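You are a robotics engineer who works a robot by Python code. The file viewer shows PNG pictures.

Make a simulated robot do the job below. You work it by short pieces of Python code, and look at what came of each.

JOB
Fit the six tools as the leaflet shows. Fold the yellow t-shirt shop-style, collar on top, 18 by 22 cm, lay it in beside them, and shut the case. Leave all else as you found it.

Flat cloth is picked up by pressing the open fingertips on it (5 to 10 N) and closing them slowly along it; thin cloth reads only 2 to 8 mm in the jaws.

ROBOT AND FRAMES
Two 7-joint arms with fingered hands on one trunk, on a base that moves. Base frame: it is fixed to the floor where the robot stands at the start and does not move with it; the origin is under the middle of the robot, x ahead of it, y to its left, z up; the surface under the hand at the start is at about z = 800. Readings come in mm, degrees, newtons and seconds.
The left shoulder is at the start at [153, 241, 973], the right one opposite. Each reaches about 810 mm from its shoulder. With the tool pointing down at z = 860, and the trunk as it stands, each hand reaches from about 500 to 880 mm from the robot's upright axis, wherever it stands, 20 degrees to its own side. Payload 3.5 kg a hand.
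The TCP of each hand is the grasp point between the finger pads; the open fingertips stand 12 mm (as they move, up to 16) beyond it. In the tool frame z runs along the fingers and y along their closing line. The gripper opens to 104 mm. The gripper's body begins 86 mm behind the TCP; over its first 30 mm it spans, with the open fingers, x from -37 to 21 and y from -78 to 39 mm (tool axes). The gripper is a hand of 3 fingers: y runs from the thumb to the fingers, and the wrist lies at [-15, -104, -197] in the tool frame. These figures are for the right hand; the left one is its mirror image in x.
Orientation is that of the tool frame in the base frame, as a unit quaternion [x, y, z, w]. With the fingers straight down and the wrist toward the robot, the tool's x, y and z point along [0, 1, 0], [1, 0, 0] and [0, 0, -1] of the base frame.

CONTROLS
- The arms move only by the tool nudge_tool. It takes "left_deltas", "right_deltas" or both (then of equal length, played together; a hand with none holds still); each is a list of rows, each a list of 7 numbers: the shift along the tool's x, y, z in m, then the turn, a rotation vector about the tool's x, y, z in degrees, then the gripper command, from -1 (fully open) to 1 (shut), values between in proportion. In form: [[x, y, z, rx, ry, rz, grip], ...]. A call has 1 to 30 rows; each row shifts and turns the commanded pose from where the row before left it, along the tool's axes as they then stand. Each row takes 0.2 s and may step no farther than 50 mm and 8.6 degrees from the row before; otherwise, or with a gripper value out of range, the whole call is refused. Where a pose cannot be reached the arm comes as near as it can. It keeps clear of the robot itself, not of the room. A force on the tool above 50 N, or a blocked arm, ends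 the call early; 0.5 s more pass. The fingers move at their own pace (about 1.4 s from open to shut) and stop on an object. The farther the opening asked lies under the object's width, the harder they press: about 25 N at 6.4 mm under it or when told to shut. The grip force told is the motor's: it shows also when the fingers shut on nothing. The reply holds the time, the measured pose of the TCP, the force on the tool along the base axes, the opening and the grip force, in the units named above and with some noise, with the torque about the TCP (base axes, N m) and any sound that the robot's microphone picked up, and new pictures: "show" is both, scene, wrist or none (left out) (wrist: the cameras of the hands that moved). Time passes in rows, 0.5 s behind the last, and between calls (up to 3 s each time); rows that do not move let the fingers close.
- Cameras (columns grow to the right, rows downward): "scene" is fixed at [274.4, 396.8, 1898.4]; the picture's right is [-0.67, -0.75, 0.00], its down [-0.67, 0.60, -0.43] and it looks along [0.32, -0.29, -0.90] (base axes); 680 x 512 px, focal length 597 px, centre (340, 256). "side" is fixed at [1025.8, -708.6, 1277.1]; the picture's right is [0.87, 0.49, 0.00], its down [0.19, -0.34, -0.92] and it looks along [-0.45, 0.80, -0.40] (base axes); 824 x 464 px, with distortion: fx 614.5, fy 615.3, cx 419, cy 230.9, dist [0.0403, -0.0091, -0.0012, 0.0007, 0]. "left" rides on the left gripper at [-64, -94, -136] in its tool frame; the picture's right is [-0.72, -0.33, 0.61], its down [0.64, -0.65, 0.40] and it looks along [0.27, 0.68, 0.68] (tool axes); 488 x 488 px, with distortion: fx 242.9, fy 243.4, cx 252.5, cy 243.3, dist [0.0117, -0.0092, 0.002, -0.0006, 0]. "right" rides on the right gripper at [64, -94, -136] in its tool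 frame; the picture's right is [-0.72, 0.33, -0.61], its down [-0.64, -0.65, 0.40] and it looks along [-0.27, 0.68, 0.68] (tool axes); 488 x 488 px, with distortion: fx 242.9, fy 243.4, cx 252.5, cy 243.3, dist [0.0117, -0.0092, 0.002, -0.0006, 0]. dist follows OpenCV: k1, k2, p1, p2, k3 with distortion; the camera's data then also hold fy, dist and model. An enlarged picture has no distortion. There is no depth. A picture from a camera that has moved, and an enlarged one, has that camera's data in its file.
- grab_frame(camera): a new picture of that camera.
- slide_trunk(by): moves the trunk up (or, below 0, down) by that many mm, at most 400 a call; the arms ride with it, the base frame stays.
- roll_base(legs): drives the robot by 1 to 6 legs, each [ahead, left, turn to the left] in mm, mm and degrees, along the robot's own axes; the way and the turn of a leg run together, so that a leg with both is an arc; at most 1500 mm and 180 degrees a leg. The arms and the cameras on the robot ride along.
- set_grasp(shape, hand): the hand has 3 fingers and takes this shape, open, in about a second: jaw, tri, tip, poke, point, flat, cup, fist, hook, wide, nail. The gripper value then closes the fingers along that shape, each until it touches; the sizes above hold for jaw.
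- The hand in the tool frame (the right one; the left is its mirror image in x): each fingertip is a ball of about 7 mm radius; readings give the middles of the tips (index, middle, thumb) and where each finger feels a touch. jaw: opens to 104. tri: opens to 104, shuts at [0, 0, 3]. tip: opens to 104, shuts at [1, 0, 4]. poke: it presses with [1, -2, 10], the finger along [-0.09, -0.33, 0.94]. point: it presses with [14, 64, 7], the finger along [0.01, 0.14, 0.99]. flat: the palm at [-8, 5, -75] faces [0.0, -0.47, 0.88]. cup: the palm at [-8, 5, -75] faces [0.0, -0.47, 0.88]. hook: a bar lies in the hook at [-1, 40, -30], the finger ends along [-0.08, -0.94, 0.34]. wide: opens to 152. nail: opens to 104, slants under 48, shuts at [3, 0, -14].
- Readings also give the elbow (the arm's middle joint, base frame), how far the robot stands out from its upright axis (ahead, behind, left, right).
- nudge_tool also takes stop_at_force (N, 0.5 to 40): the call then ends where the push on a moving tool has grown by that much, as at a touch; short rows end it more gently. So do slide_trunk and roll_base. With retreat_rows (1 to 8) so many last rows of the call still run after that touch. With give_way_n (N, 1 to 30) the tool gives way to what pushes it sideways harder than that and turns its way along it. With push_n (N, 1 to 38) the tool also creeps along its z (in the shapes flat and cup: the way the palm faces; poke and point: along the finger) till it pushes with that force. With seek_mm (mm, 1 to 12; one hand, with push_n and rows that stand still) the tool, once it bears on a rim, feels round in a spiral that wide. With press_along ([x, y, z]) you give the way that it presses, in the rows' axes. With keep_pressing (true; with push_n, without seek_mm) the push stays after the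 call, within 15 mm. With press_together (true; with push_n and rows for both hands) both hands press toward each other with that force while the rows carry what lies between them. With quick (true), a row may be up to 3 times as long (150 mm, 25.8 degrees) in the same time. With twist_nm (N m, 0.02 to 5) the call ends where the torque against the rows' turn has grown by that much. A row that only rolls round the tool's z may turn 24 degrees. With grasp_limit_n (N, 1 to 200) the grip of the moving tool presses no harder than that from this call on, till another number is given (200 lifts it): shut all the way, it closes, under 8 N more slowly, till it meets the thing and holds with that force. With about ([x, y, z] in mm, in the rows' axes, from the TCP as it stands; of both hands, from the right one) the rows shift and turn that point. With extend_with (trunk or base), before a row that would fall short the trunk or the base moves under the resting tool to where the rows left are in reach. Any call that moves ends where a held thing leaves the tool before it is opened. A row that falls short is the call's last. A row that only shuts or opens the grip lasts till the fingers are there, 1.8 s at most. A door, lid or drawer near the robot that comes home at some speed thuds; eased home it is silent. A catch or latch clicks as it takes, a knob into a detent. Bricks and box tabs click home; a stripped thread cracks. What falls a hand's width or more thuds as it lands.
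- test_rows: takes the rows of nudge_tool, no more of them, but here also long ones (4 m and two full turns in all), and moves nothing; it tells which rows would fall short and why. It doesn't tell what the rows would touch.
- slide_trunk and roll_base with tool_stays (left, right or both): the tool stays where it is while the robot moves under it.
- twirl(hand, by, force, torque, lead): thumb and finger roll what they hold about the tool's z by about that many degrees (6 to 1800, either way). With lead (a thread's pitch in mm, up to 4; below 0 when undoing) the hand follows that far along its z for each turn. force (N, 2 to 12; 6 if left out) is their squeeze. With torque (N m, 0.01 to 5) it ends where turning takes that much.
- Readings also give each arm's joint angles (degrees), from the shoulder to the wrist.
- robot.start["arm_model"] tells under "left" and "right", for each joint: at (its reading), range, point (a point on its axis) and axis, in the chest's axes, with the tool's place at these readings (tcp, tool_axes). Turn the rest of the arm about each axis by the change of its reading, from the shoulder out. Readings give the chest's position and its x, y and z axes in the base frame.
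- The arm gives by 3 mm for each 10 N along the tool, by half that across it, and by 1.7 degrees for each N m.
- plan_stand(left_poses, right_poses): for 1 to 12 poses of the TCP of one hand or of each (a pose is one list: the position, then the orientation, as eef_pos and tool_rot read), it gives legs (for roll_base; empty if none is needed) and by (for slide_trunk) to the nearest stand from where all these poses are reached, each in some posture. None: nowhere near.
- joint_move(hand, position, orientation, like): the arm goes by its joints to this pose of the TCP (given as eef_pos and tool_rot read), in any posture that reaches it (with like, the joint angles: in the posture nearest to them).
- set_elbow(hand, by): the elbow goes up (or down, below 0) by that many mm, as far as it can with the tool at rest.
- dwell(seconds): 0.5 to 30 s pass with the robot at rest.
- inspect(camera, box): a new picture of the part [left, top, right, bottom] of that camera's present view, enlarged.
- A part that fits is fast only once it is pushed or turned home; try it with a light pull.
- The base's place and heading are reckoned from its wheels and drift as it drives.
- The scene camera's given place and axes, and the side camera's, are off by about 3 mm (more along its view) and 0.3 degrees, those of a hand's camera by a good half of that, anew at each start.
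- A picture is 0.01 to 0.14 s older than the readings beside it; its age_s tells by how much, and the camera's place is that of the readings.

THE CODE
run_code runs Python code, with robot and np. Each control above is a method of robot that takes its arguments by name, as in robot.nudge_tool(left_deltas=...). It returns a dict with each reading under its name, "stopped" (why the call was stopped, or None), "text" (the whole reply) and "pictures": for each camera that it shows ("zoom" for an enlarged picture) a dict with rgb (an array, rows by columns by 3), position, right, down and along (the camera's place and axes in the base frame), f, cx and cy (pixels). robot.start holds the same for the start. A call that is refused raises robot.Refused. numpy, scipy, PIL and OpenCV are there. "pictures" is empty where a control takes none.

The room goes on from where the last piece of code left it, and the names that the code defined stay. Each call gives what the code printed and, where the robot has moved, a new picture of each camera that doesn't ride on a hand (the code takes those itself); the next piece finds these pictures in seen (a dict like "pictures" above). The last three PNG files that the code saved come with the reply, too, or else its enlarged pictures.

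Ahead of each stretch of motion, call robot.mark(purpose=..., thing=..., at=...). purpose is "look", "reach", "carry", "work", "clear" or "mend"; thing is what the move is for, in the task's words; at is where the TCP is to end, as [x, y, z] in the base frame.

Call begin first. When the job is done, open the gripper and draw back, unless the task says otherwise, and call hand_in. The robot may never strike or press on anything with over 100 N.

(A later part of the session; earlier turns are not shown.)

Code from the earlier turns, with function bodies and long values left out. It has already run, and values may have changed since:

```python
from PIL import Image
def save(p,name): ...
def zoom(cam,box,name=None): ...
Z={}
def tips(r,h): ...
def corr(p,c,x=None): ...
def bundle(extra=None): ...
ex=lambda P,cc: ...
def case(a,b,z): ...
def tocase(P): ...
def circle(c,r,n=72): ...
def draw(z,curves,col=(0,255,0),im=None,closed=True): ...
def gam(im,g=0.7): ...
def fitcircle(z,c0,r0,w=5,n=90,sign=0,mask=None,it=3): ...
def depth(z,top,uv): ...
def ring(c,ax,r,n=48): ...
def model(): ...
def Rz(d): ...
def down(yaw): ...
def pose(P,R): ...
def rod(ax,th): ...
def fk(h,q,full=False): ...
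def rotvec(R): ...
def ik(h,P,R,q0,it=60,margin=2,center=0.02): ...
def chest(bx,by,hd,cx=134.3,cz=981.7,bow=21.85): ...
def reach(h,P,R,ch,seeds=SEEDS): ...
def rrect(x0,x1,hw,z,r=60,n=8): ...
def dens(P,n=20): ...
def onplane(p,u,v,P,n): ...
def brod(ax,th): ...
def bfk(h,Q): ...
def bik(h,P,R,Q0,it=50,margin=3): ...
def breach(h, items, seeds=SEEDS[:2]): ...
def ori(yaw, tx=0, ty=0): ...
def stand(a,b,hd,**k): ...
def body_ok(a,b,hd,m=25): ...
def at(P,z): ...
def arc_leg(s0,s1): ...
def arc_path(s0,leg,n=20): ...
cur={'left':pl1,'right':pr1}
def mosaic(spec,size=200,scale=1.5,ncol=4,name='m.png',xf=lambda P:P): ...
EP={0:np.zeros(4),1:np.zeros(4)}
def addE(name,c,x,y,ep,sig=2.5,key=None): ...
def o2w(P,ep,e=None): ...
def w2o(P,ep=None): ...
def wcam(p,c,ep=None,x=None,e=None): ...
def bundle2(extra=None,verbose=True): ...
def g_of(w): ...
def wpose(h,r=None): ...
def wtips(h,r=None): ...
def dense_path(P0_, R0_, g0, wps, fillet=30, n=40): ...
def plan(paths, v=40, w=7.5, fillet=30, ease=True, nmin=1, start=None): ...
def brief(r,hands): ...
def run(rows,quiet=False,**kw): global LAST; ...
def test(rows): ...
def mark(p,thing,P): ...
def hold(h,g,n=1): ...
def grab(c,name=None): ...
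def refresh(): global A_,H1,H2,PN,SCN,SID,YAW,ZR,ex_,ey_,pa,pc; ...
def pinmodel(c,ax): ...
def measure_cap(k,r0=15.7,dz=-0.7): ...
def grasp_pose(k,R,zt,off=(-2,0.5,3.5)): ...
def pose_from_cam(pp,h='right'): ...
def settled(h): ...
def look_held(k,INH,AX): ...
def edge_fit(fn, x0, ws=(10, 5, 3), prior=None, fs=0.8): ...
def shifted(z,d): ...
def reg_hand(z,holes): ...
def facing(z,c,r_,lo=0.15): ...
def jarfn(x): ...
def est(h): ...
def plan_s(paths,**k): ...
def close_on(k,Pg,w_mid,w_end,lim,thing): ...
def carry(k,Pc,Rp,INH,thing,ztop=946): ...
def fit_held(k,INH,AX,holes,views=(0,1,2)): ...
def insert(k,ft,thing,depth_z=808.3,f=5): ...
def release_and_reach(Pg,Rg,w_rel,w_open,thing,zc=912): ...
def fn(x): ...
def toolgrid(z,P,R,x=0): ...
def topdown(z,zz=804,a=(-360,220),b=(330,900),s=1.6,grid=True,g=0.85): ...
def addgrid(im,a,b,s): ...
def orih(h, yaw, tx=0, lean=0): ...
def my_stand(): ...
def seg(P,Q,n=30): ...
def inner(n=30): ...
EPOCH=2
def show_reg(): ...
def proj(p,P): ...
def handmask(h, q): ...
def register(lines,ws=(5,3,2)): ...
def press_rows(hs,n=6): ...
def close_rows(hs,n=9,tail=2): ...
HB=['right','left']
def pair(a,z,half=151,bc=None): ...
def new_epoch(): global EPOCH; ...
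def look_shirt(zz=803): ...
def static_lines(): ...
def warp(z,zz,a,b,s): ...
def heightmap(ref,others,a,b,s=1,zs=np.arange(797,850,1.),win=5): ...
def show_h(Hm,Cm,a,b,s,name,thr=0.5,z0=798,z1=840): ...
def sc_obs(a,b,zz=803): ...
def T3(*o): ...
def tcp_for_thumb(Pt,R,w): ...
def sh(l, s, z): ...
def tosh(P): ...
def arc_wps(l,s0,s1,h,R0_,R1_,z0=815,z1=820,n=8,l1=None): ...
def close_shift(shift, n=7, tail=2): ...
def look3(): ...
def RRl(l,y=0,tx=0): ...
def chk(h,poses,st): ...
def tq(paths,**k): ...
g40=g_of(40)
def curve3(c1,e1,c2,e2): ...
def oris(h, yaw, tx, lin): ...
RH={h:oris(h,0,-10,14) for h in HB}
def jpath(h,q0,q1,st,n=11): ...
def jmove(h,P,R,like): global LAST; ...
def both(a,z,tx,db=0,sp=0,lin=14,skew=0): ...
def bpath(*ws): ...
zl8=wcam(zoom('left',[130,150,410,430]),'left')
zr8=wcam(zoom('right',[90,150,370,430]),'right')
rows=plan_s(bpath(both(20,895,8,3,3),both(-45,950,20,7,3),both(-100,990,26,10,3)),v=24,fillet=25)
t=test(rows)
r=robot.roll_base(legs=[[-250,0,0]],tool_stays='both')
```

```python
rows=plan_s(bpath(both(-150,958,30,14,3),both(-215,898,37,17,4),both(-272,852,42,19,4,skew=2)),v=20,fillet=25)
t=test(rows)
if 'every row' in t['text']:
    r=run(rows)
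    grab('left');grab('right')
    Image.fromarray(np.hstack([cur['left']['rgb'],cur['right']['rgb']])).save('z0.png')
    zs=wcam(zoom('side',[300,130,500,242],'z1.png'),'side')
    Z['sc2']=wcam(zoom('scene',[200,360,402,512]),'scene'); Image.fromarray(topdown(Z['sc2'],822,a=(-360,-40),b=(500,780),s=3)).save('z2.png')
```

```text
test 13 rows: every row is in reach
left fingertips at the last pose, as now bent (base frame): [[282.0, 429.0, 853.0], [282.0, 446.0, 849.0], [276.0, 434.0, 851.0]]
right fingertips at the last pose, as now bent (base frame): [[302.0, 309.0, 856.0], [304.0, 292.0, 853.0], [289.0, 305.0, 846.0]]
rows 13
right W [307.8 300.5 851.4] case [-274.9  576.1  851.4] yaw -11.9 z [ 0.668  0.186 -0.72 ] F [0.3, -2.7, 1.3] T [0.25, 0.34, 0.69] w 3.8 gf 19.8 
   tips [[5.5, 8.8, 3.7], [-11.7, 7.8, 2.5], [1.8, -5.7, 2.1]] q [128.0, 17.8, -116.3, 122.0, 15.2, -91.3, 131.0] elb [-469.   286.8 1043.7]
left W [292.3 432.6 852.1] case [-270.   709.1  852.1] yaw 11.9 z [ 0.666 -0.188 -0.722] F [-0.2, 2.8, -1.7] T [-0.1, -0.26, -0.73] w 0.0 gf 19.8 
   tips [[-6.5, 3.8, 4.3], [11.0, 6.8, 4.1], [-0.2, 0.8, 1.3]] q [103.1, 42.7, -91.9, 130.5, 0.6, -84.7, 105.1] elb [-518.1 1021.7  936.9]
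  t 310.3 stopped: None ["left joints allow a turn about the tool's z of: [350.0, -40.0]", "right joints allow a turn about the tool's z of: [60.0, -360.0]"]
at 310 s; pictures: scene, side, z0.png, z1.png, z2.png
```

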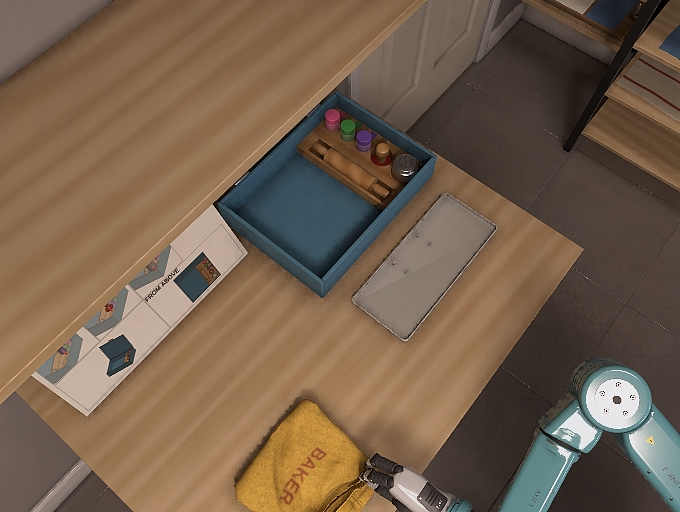

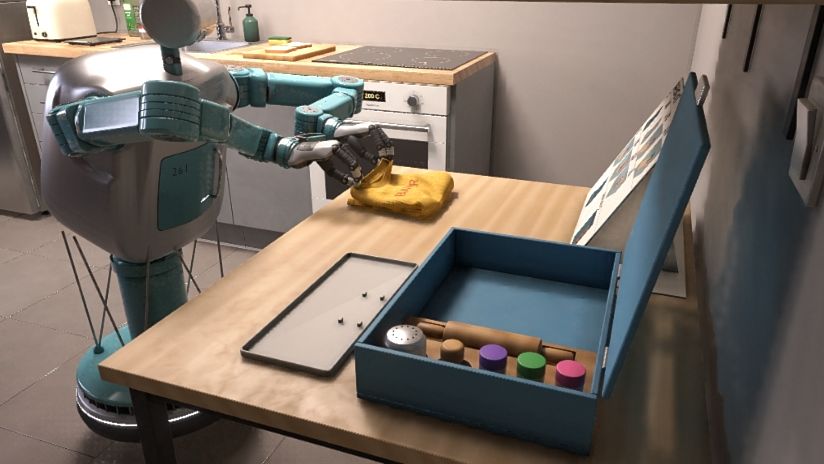

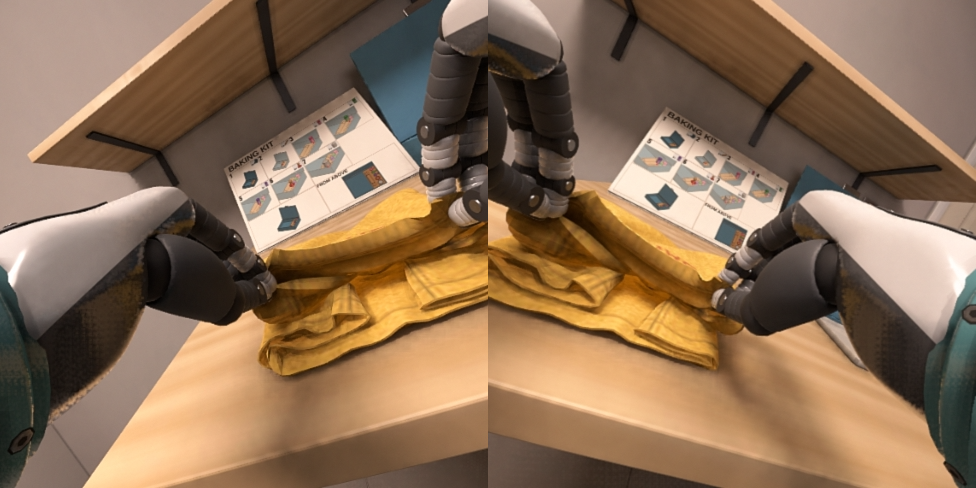

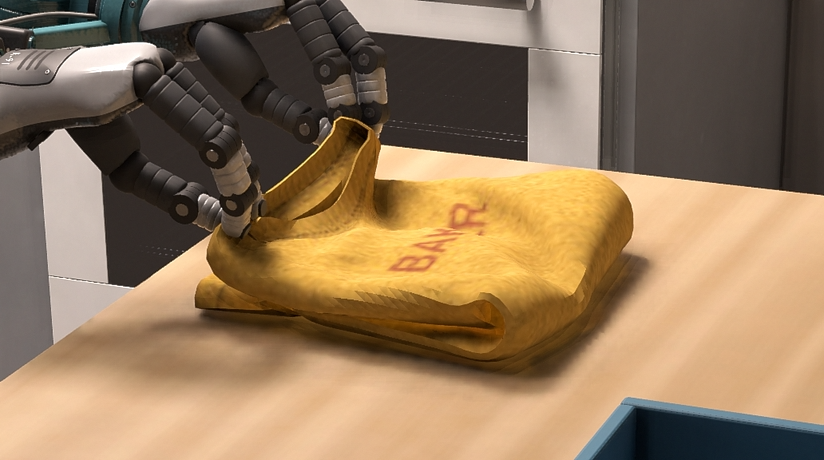

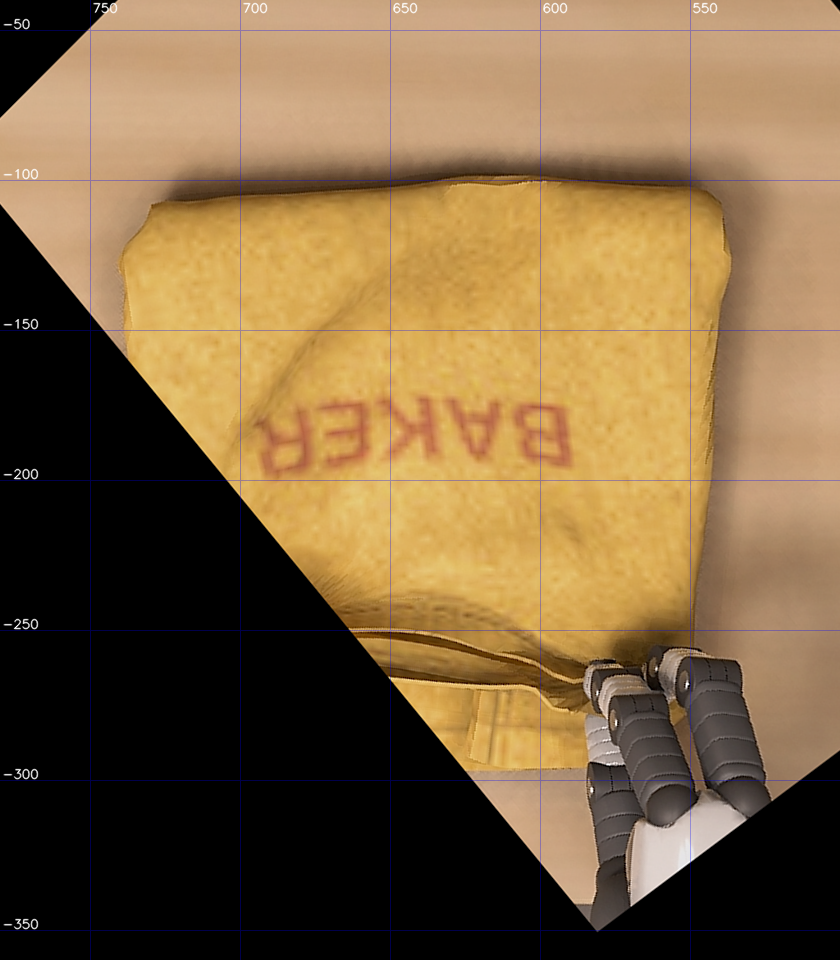

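```python
def both(a,z,tx,db=0,sp=0,lin=14,skew=0,yw=0):
    return {'right':(case(a-skew,561.6+db-sp,z),oris('right',yw,tx,lin),1),'left':(case(a+skew,687+db+sp,z),oris('left',-yw,tx,lin),1)}
rows=plan_s(bpath(both(-262,872,40,19,3,yw=9,skew=2),both(-205,960,32,17,3,yw=8,skew=2),both(-165,1006,28,15,3,yw=7,skew=2)),v=24,fillet=25)
t=test(rows)
if 'every row' in t['text']:
    mark('work','yellow t-shirt, half fold',case(-305,578,836))
    r=run(rows)
    zs=wcam(zoom('side',[300,80,560,230],'z1.png'),'side')
    Z['sc2']=wcam(zoom('scene',[200,360,402,512]),'scene'); Image.fromarray(topdown(Z['sc2'],815,a=(-360,-40),b=(500,780),s=3)).save('z2.png')
```

```text
test 10 rows: every row is in reach
left fingertips at the last pose, as now bent (base frame): [[387.0, 442.0, 1005.0], [388.0, 459.0, 1001.0], [383.0, 448.0, 1004.0]]
right fingertips at the last pose, as now bent (base frame): [[408.0, 324.0, 1008.0], [411.0, 308.0, 1005.0], [395.0, 318.0, 1002.0]]
rows 10
right W [ 415.3  315.  1006. ] case [-166.4  574.  1006. ] yaw -0.8 z [ 0.447  0.261 -0.856] F [0.3, 0.3, 0.3] T [-0.01, -0.01, 0.0] w 1.9 gf 11.3 
   tips [[7.0, 9.5, 4.1], [-11.2, 7.9, 3.4], [1.8, -5.7, 2.1]] q [145.9, 19.7, -109.9, 86.5, 60.6, -49.3, 89.1] elb [-503.5  279.3 1130.6]
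left W [ 398.   446.2 1005.9] case [-163.4  706.2 1005.9] yaw 0.9 z [ 0.447 -0.266 -0.854] F [-0.1, -0.6, -0.2] T [0.03, -0.04, -0.02] w 0.0 gf 11.6 
   tips [[-5.2, 4.0, 2.7], [11.0, 6.8, 4.1], [0.2, 2.0, 0.1]] q [127.2, 35.3, -83.4, 92.4, 53.1, -59.9, 69.9] elb [-503.2  990.2 1044. ]
  t 313.0 stopped: None ["left joints allow a turn about the tool's z of: [100.0, -100.0]", "right joints allow a turn about the tool's z of: [80.0, -30.0]"]
at 313 s; pictures: scene, side, z1.png, z2.png
```

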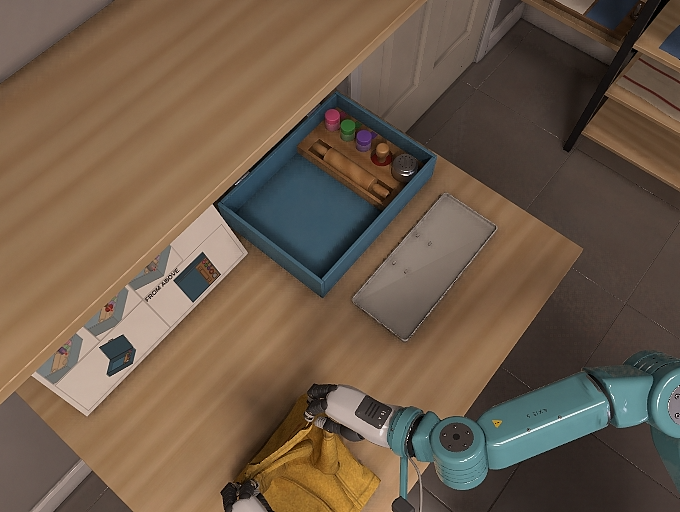

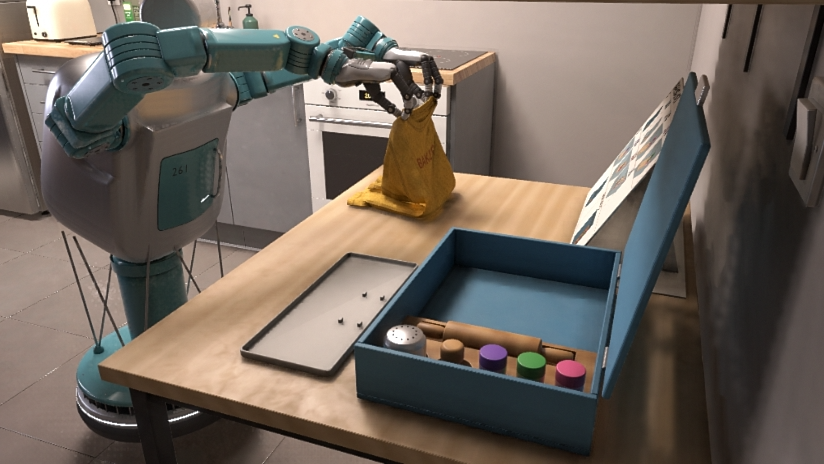

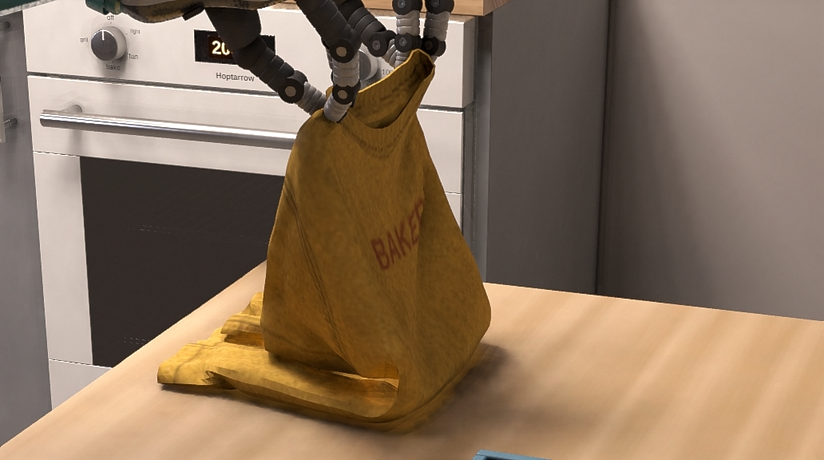

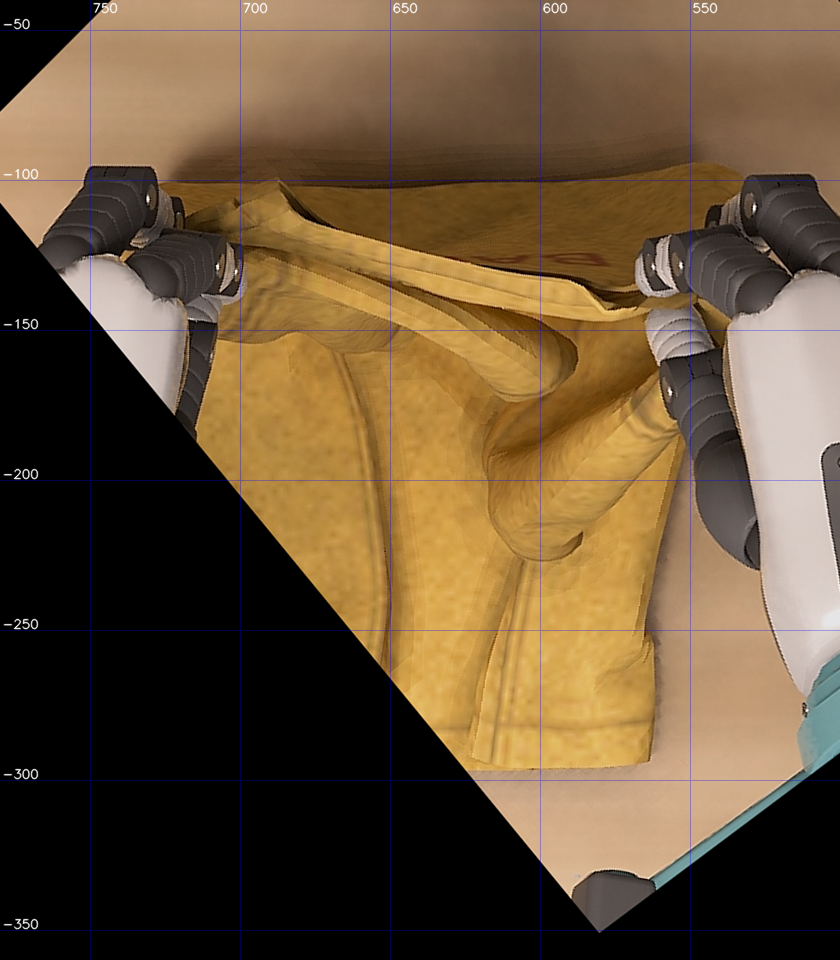

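```python
rows=plan_s(bpath(both(-125,1017,24,14,3,yw=4,skew=1),both(-88,1014,22,13,3,yw=3,skew=0)),v=16,fillet=15)
t=test(rows)
if 'every row' in t['text']:
    r=run(rows)
    zs=wcam(zoom('side',[300,70,560,230],'z1.png'),'side')
    Z['sc2']=wcam(zoom('scene',[170,340,402,512]),'scene'); Image.fromarray(topdown(Z['sc2'],815,a=(-330,-10),b=(500,780),s=3)).save('z2.png')
    grab('left');grab('right')
    Image.fromarray(np.hstack([cur['left']['rgb'],cur['right']['rgb']])).save('z0.png')
```

```text
test 7 rows: every row is in reach
left fingertips at the last pose, as now bent (base frame): [[462.0, 452.0, 1012.0], [463.0, 468.0, 1008.0], [459.0, 458.0, 1013.0]]
right fingertips at the last pose, as now bent (base frame): [[486.0, 335.0, 1015.0], [489.0, 318.0, 1010.0], [472.0, 328.0, 1010.0]]
rows 7
right W [ 492.5  326.2 1014.9] case [ -88.4  573.1 1014.9] yaw -2.6 z [ 0.358  0.25  -0.9  ] F [-0.1, -0.3, -0.9] T [0.02, 0.0, -0.04] w 1.4 gf 11.7 
   tips [[7.0, 9.5, 4.1], [-11.2, 7.9, 3.4], [2.1, -5.0, 3.3]] q [136.5, 6.1, -104.3, 48.4, 80.8, -47.7, 57.7] elb [-480.6  353.3 1098. ]
left W [ 473.1  454.6 1012.3] case [ -87.9  703.  1012.3] yaw 2.6 z [ 0.366 -0.239 -0.899] F [-0.3, 0.4, -0.4] T [0.02, -0.01, -0.04] w 0.0 gf 11.5 
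   tips [[-5.2, 4.0, 2.7], [11.0, 6.8, 4.1], [0.2, 2.0, 0.1]] q [127.5, 19.5, -83.9, 58.3, 65.7, -55.4, 51.0] elb [-475.1  912.4 1062.3]
  t 315.2 stopped: None ["left joints allow a turn about the tool's z of: [50.0, -50.0]", "right joints allow a turn about the tool's z of: [30.0, -40.0]"]
at 316 s; pictures: scene, side, z1.png, z2.png, z0.png
```

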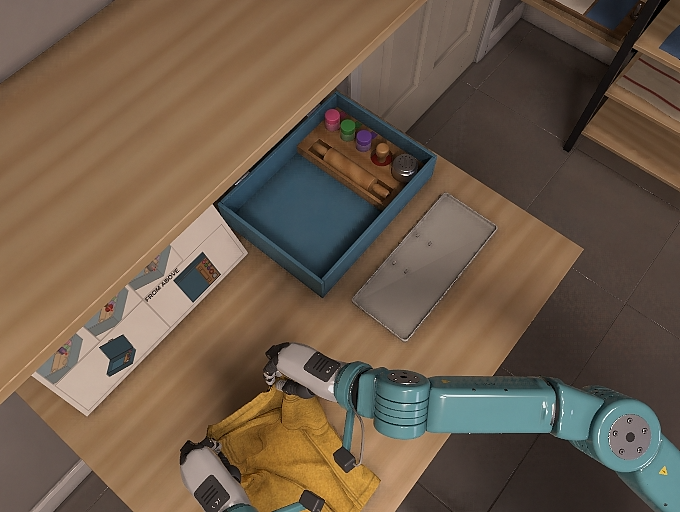

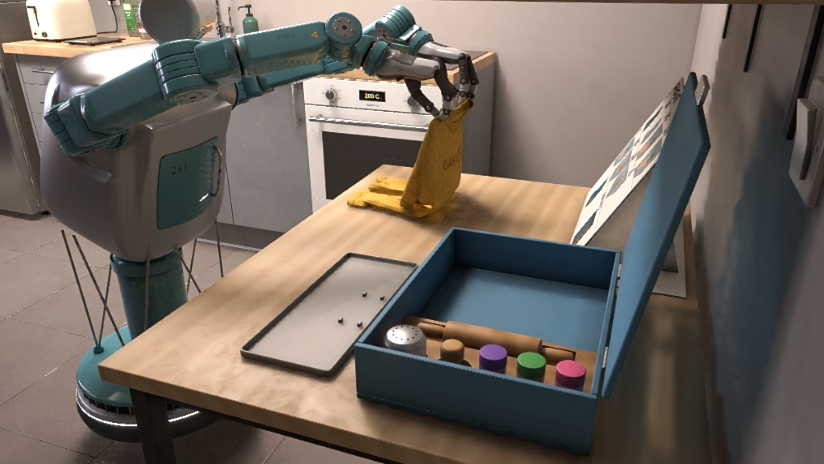

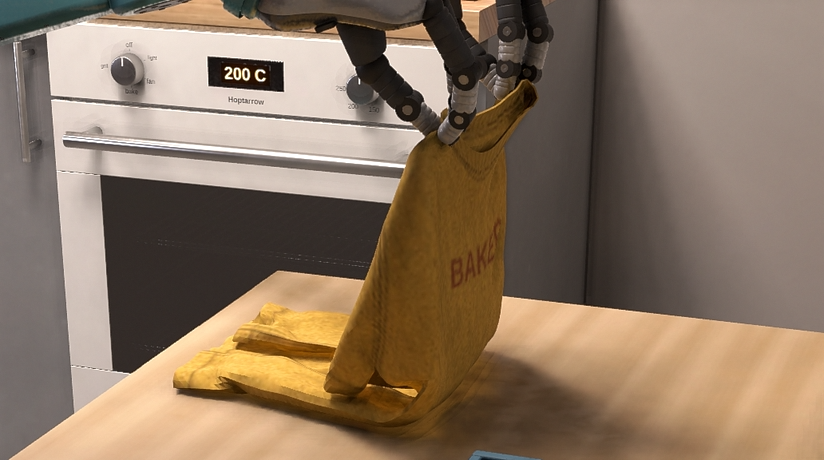

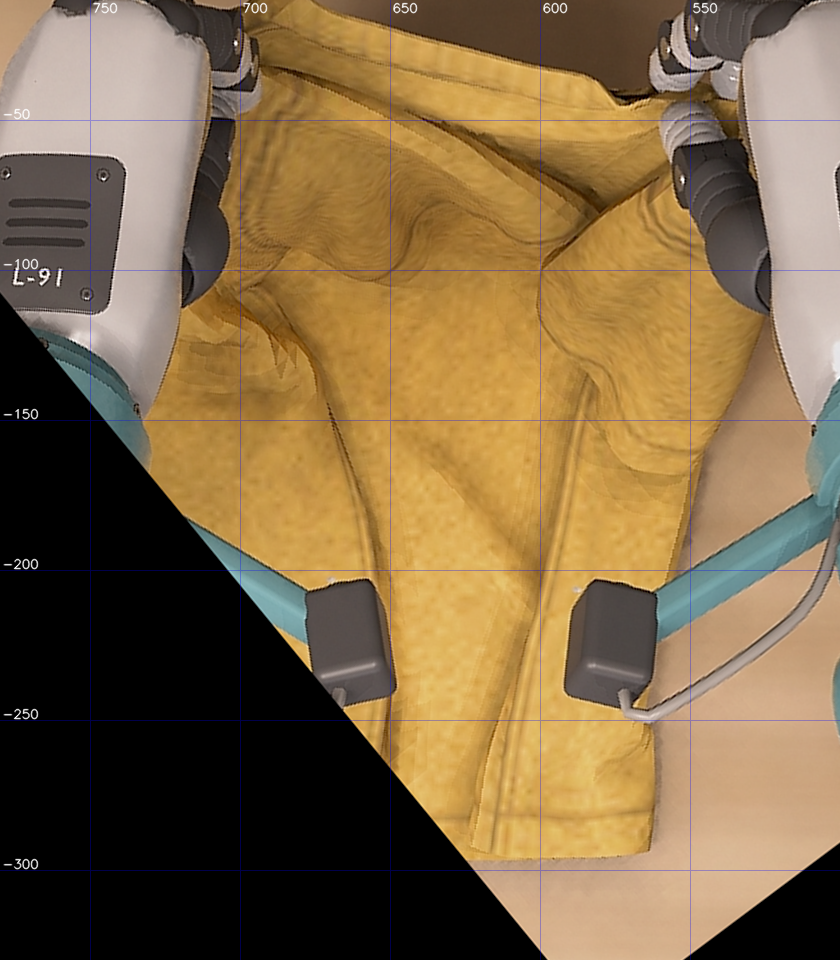

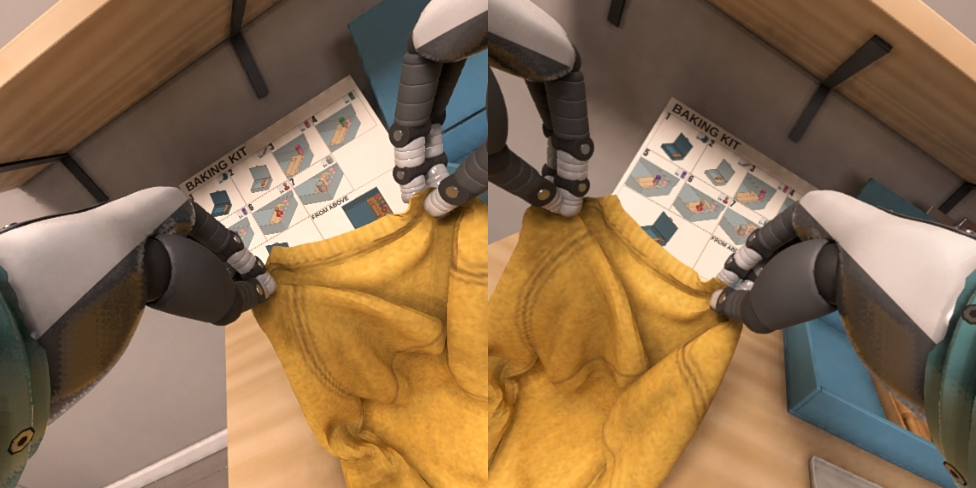

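```python
mark('mend','yellow t-shirt, side flaps',case(98,562,822))
print(body_ok(-665,597,0))
r=robot.roll_base(legs=[[243,0,0]],tool_stays='both'); LAST=r; print(r['stopped'])
new_epoch(); brief(r,HB); print(my_stand())
rows=plan_s(bpath(both(-20,950,12,8,3,yw=-3),both(50,878,2,3,3,yw=-3),both(92,832,-8,0,3,yw=0)),v=24,fillet=25)
t=test(rows)
if 'every row' in t['text']:
    r=run(rows)
    zs=wcam(zoom('side',[320,120,600,270],'z1.png'),'side')
    Z['sc2']=wcam(zoom('scene',[95,272,415,512]),'scene'); Image.fromarray(topdown(Z['sc2'],808)).save('z2.png')
    grab('left');grab('right')
    Image.fromarray(np.hstack([cur['left']['rgb'],cur['right']['rgb']])).save('z0.png')
```

```text
121.0
None
right W [ 492.   324.1 1012.7] case [ -89.3  571.1 1012.7] yaw -2.6 z [ 0.356  0.244 -0.902] F [-0.6, 0.4, -0.7] T [0.03, 0.0, 0.03] w 1.4 gf 11.2 
   tips [[7.0, 9.5, 4.1], [-11.2, 7.9, 3.4], [2.1, -5.0, 3.3]] q [160.6, 27.4, -105.4, 117.8, 71.3, -67.0, 104.5] elb [-324.9  242.9 1177.7]
left W [ 471.9  453.8 1012.2] case [ -89.2  702.4 1012.2] yaw 2.5 z [ 0.361 -0.246 -0.9  ] F [0.4, -0.2, 0.0] T [0.01, -0.01, 0.01] w 0.0 gf 11.2 
   tips [[-5.2, 4.0, 2.7], [11.0, 6.8, 4.1], [0.2, 2.0, 0.1]] q [137.3, 44.4, -79.9, 125.0, 64.3, -82.4, 88.5] elb [-305.8 1029.3 1078. ]
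  t 321.3 stopped: None []
(np.float64(-669.4), np.float64(599.3), np.float64(-0.04555231124268566))
test 12 rows: every row is in reach
left fingertips at the last pose, as now bent (base frame): [[641.0, 468.0, 830.0], [641.0, 483.0, 825.0], [639.0, 474.0, 832.0]]
right fingertips at the last pose, as now bent (base frame): [[664.0, 352.0, 829.0], [666.0, 335.0, 824.0], [650.0, 344.0, 830.0]]
rows 12
right W [671.7 338.9 832.7] case [ 90.6 558.2 832.7] yaw 2.0 z [-0.136  0.241 -0.961] F [-0.2, 1.1, 0.2] T [0.01, 0.02, -0.01] w 1.1 gf 11.4 
   tips [[7.8, 8.0, 4.3], [-11.1, 6.8, 2.3], [2.1, -7.6, 2.7]] q [121.7, 9.2, -99.0, 49.9, 92.3, -60.1, 46.1] elb [-215.7  335.1 1024.2]
left W [652.6 470.2 832.6] case [ 91.9 690.9 832.6] yaw -1.7 z [-0.142 -0.241 -0.96 ] F [0.3, -0.4, -0.1] T [0.01, -0.02, -0.01] w 0.0 gf 11.4 
   tips [[-4.0, 3.1, 2.7], [11.7, 7.1, 3.4], [0.2, 2.0, 0.1]] q [115.6, 17.8, -84.5, 55.5, 81.1, -66.7, 42.9] elb [-219.   898.6  996.8]
  t 324.4 stopped: None ["left joints allow a turn about the tool's z of: [50.0, -40.0]", "right joints allow a turn about the tool's z of: [30.0, -40.0]"]
at 325 s; pictures: scene, side, z1.png, z2.png, z0.png
```

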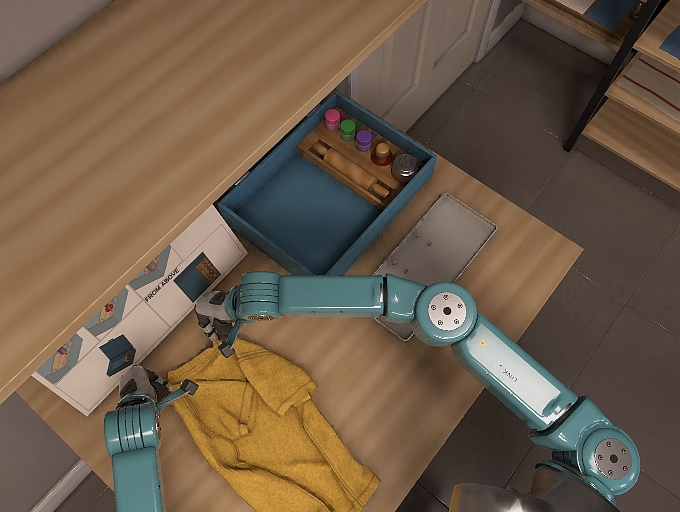

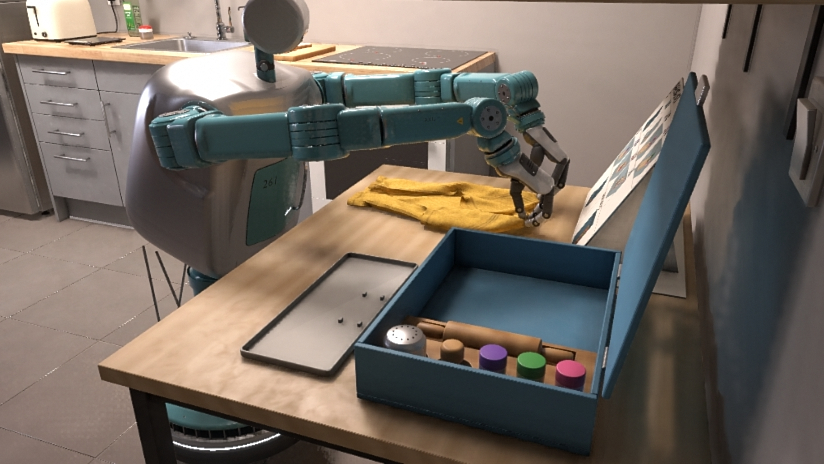

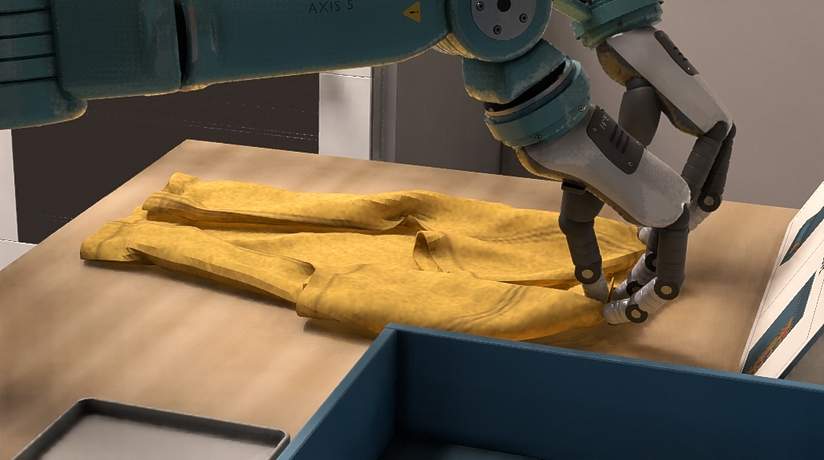

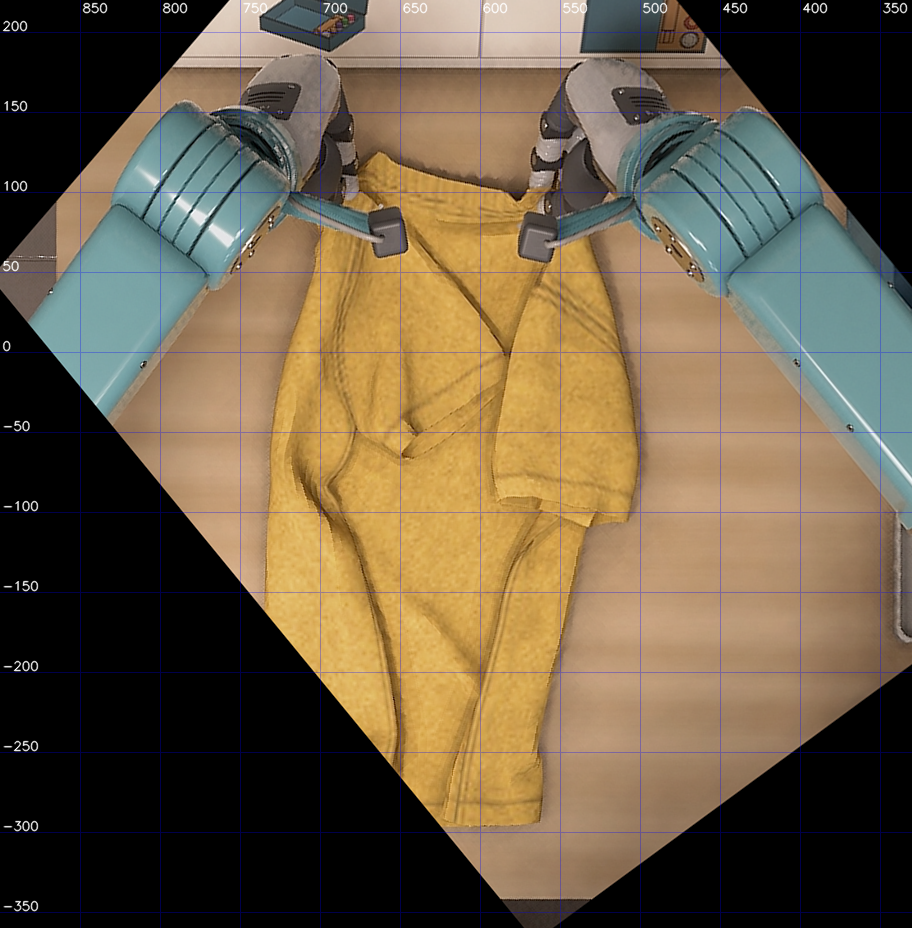

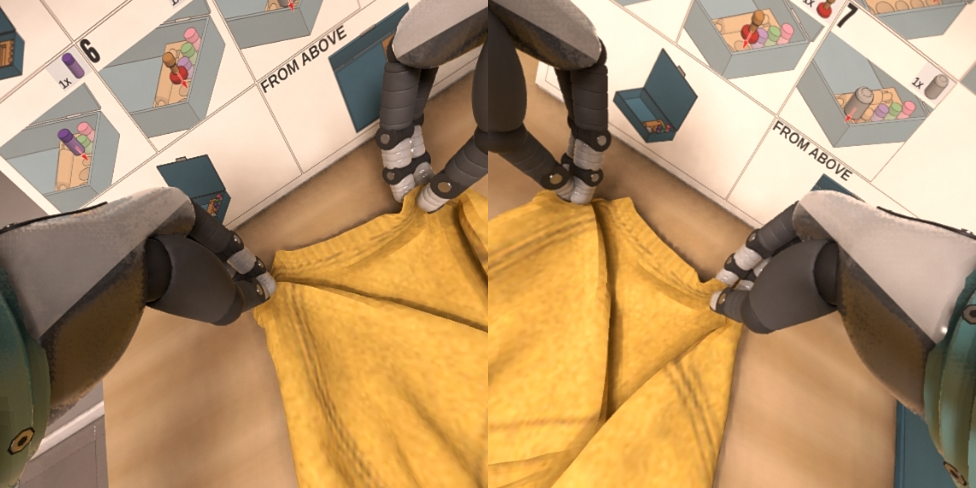

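```python
zc9=wcam(zoom('scene',[190,350,340,490]),'scene'); save(zc9,'z0.png'); print(zc9['rgb'].shape)
zs9=wcam(zoom('side',[405,175,505,240],'z1.png'),'side'); print(zs9['rgb'].shape)
Image.fromarray(topdown(zc9,818,a=(-180,60),b=(480,760),s=3.3)).save('z2.png')
```

```text
(512, 680, 3)
(460, 824, 3)
at 325 s; pictures: z0.png, z1.png, z2.png
```

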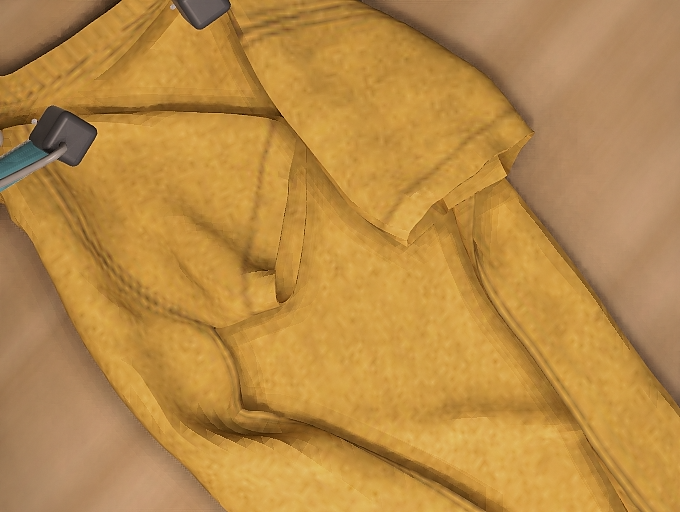

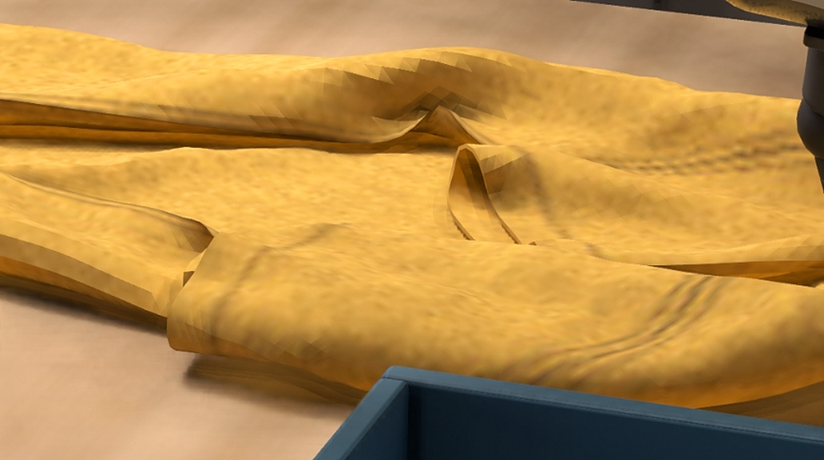

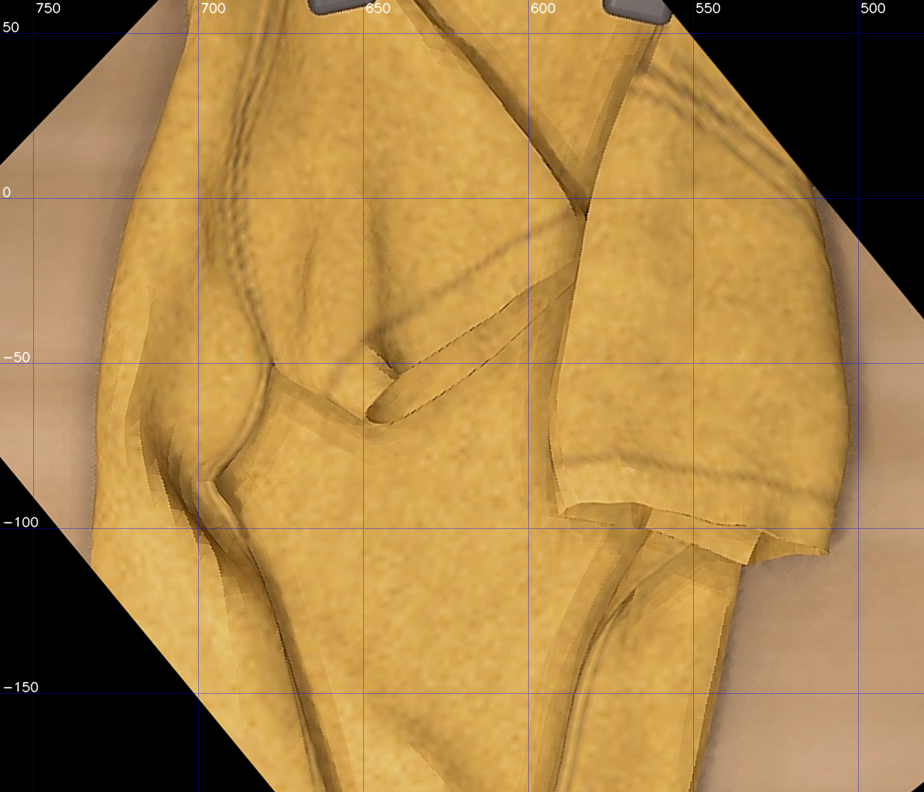

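```python
print('inner corner',T3((zc9,408,243),(zs9,215,235)))
print('stitch end',T3((zc9,381,225),(zs9,332,224)))
print('outer corner',T3((zc9,533,132),(zs9,168,348)))
print('left notch',T3((zc9,243,408),(zs9,437,107)))
print('left cuff corner',T3((zc9,279,303),(zs9,465,147)), T3((zc9,275,272),(zs9,465,147)))
curve3(zc9,[(360,205),(330,170),(300,135),(280,108),(255,65)],zs9,[(215,235),(270,247),(332,224),(400,232),(470,241),(540,247),(600,258),(650,267),(720,277),(800,286)])
RLa=orih('left',-80,22,0); RLb=orih('left',-108,15,12)
tq({'left':[(case(60,700,880),RH['left'],g40),(case(-70,610,870),RLa,g40),(case(-78,578,824),RLa,g40),(case(-55,620,870),orih('left',-92,20,5),1),(case(-18,672,835),RLb,1)]})
```

```text
inner corner (array([-107.1,  583.9,  814.6]), [13.0, 13.0])
stitch end (array([-83. , 589.7, 817.8]), [3.7, 3.7])
outer corner (array([-106.3,  507.6,  807.4]), [0.8, 0.8])
left notch (array([-86.6, 694.8, 817.4]), [0.7, 0.7])
left cuff corner (array([-66.1, 649.8, 822. ]), [1.2, 1.2]) (array([-59.4, 639.5, 827.2]), [2.4, 2.4])
(360, 205) [-64.5 590.4 816.6] [0.5, 0.5] [408. 233.]
(330, 170) [-42.2 587.1 818.2] [0.2, 0.2] [478. 242.]
(300, 135) [-19.3 584.1 820. ] [0.4, 0.4] [553. 249.]
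(280, 108) [ -2.9 580.5 820.7] [0.2, 0.2] [606. 259.]
(255, 65) [ 20.8 572.8 823.2] [0.1, 0.1] [681. 271.]
10 every row is in reach
at 325 s; pictures: scene, side
```

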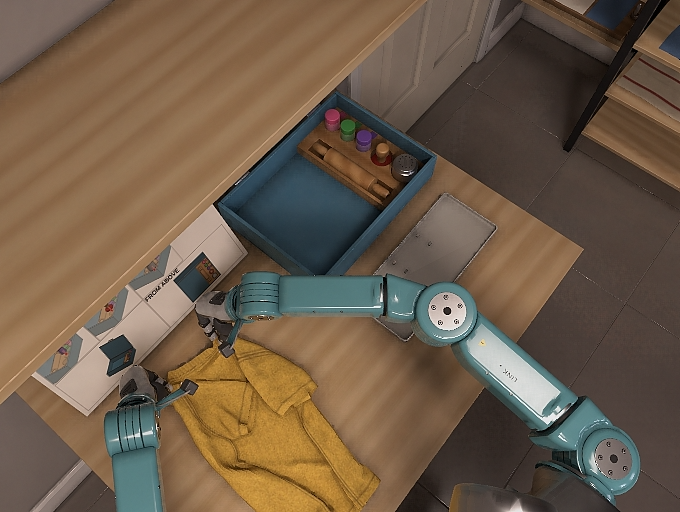

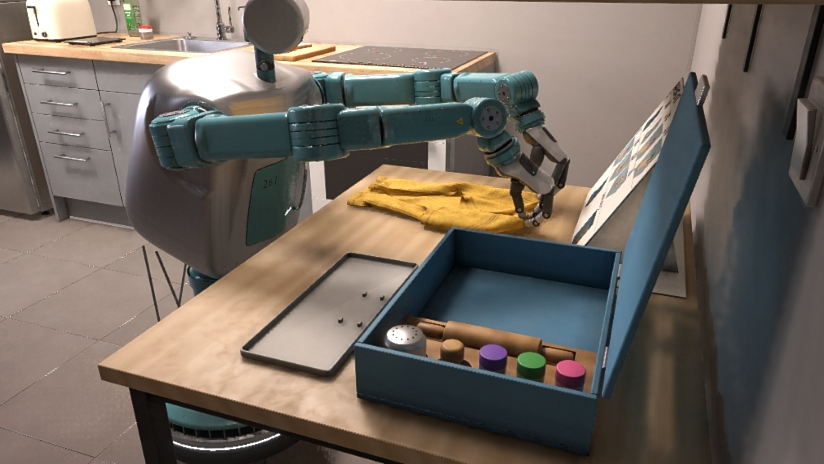

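```python
mark('mend','yellow t-shirt, right sleeve',case(-76,580,822))
r=run({'left_deltas':[[0,0.002,0.0015,0,0,0,float(g)] for g in np.linspace(1,g_of(24),4)[1:]]},quiet=True)
RLa=orih('left',-84,9,0); g34=g_of(34)
rows=plan_s({'left':[(case(100,696,862),RH['left'],g_of(26)),(case(10,690,885),oris('left',-45,0,8),g34),(case(-70,595,868),RLa,g34),(case(-76,579,840),RLa,g34)]},v=30,fillet=25)
t=test(rows)
if 'every row' in t['text']:
    r=run(rows)
    zl9=wcam(zoom('left',[170,190,370,390],'z0.png'),'left')
    Image.fromarray(topdown(zl9,816,a=(-130,10),b=(510,660),s=5)).save('z2.png')
    zs=wcam(zoom('side',[400,150,580,255],'z1.png'),'side')
    print(np.array([tocase(p) for p in wtips('left')]))
```

```text
test 15 rows: every row is in reach
left fingertips at the last pose, as now bent (base frame): [[487.0, 315.0, 838.0], [504.0, 320.0, 838.0], [483.0, 354.0, 833.0]]
rows 15
left W [502.5 333.  838.9] case [-77.5 578.3 838.9] yaw -84.1 z [ 0.011 -0.152 -0.988] F [0.4, -0.1, -0.5] T [0.0, 0.01, -0.02] w 31.5 gf 0.0 
   tips [[-6.1, 23.4, 4.1], [11.0, 24.1, 3.4], [1.6, -24.8, 3.0]] q [105.7, 24.4, -72.5, 87.6, 101.8, -62.3, -24.8] elb [-229.2  937.   949.1]
  t 329.0 stopped: None ["left joints allow a turn about the tool's z of: [60.0, -140.0]"]
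[[-81.1 554.1 838.4]
 [-64.  555.2 839.1]
 [-78.4 602.4 832.1]]
at 329 s; pictures: scene, side, z0.png, z2.png, z1.png
```

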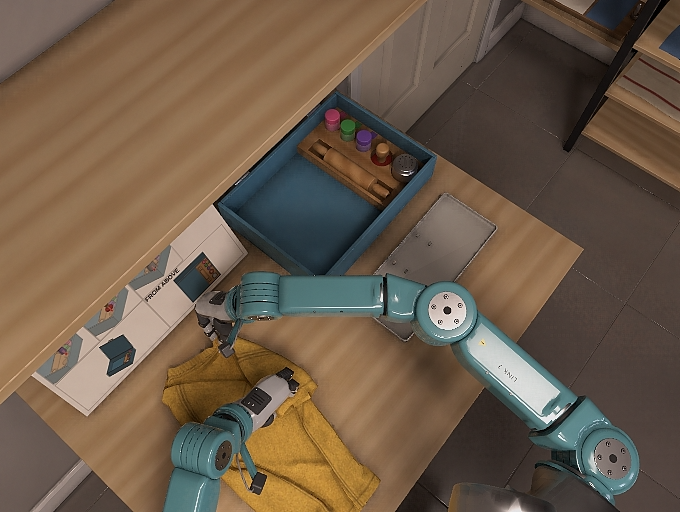

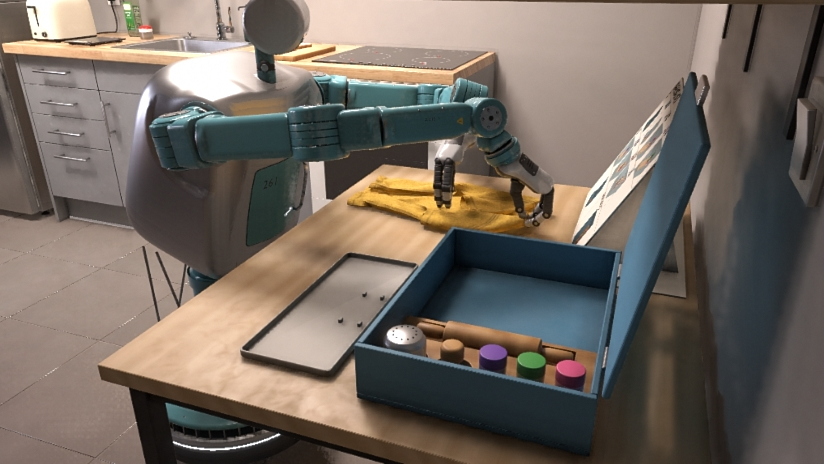

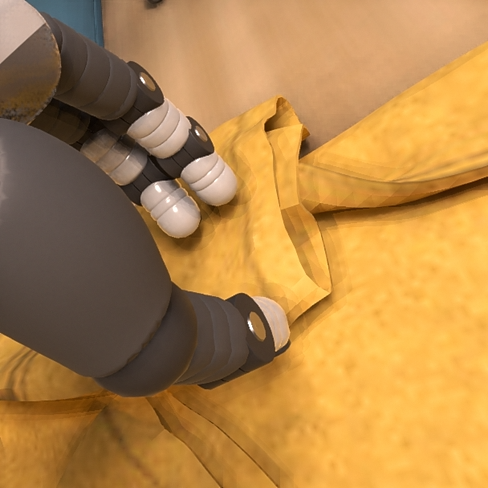

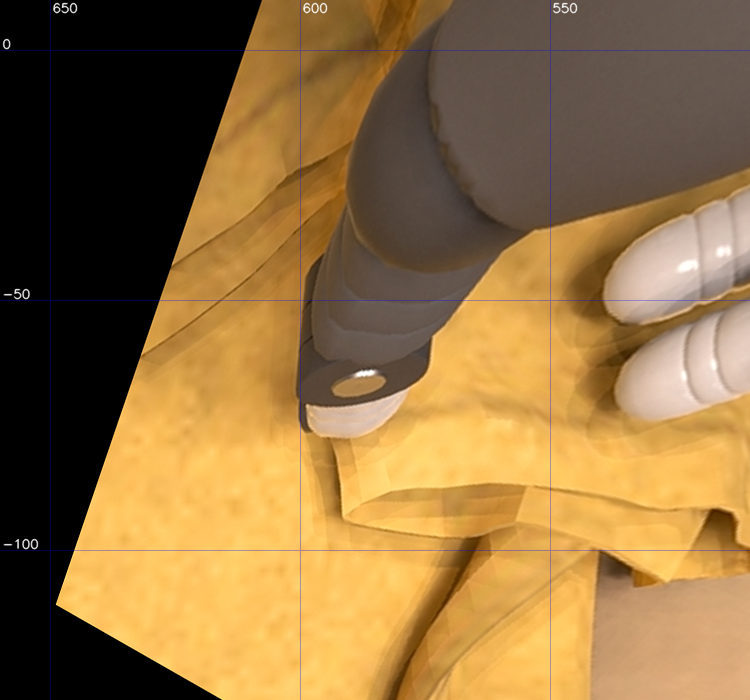

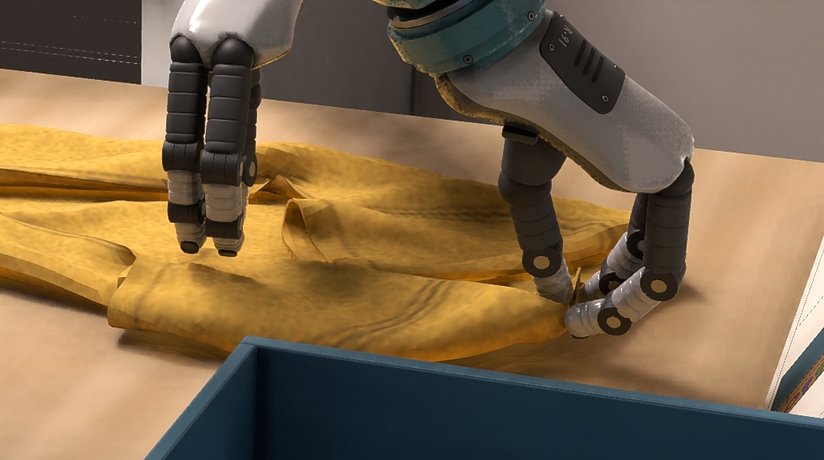

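```python
rows=plan_s({'left':[(case(-72,581,821),RLa,g34)]},v=7)
r=run(rows)
r=run(close_shift({'left':-6},n=6,tail=2))
zl9=wcam(zoom('left',[170,190,370,390],'z0.png'),'left')
zs=wcam(zoom('side',[400,170,520,240],'z1.png'),'side')
```

```text
rows 5
left W [508.3 338.  820.3] case [-71.  582.3 820.3] yaw -84.3 z [ 0.019 -0.162 -0.987] F [-1.3, -0.7, 0.5] T [-0.03, 0.02, 0.01] w 31.5 gf 0.0 
   tips [[-6.1, 23.4, 4.1], [11.0, 24.1, 3.4], [1.6, -24.8, 3.0]] q [103.3, 25.0, -72.6, 87.3, 100.9, -61.0, -27.0] elb [-230.7  938.3  938.3]
  t 330.3 stopped: None ["left joints allow a turn about the tool's z of: [60.0, -160.0]"]
rows 8
left W [506.1 341.8 820.2] case [-72.6 586.4 820.2] yaw -84.3 z [ 0.019 -0.162 -0.987] F [-0.9, -0.7, 0.8] T [-0.01, 0.02, -0.03] w 7.3 gf 24.9 
   tips [[-4.2, 10.1, 2.5], [9.9, 8.5, 1.8], [0.5, -1.7, -0.2]] q [103.0, 25.9, -72.4, 88.0, 101.0, -61.1, -27.2] elb [-232.4  944.1  937.7]
  t 333.1 stopped: None ['left_mean force: [-0.14, -0.13, -0.08]', 'right_mean force: [-0.25, 0.01, 0.1]', "left joints allow a turn about the tool's z of: [70.0, -160.0]"]
at 333 s; pictures: scene, side, z0.png, z1.png
```

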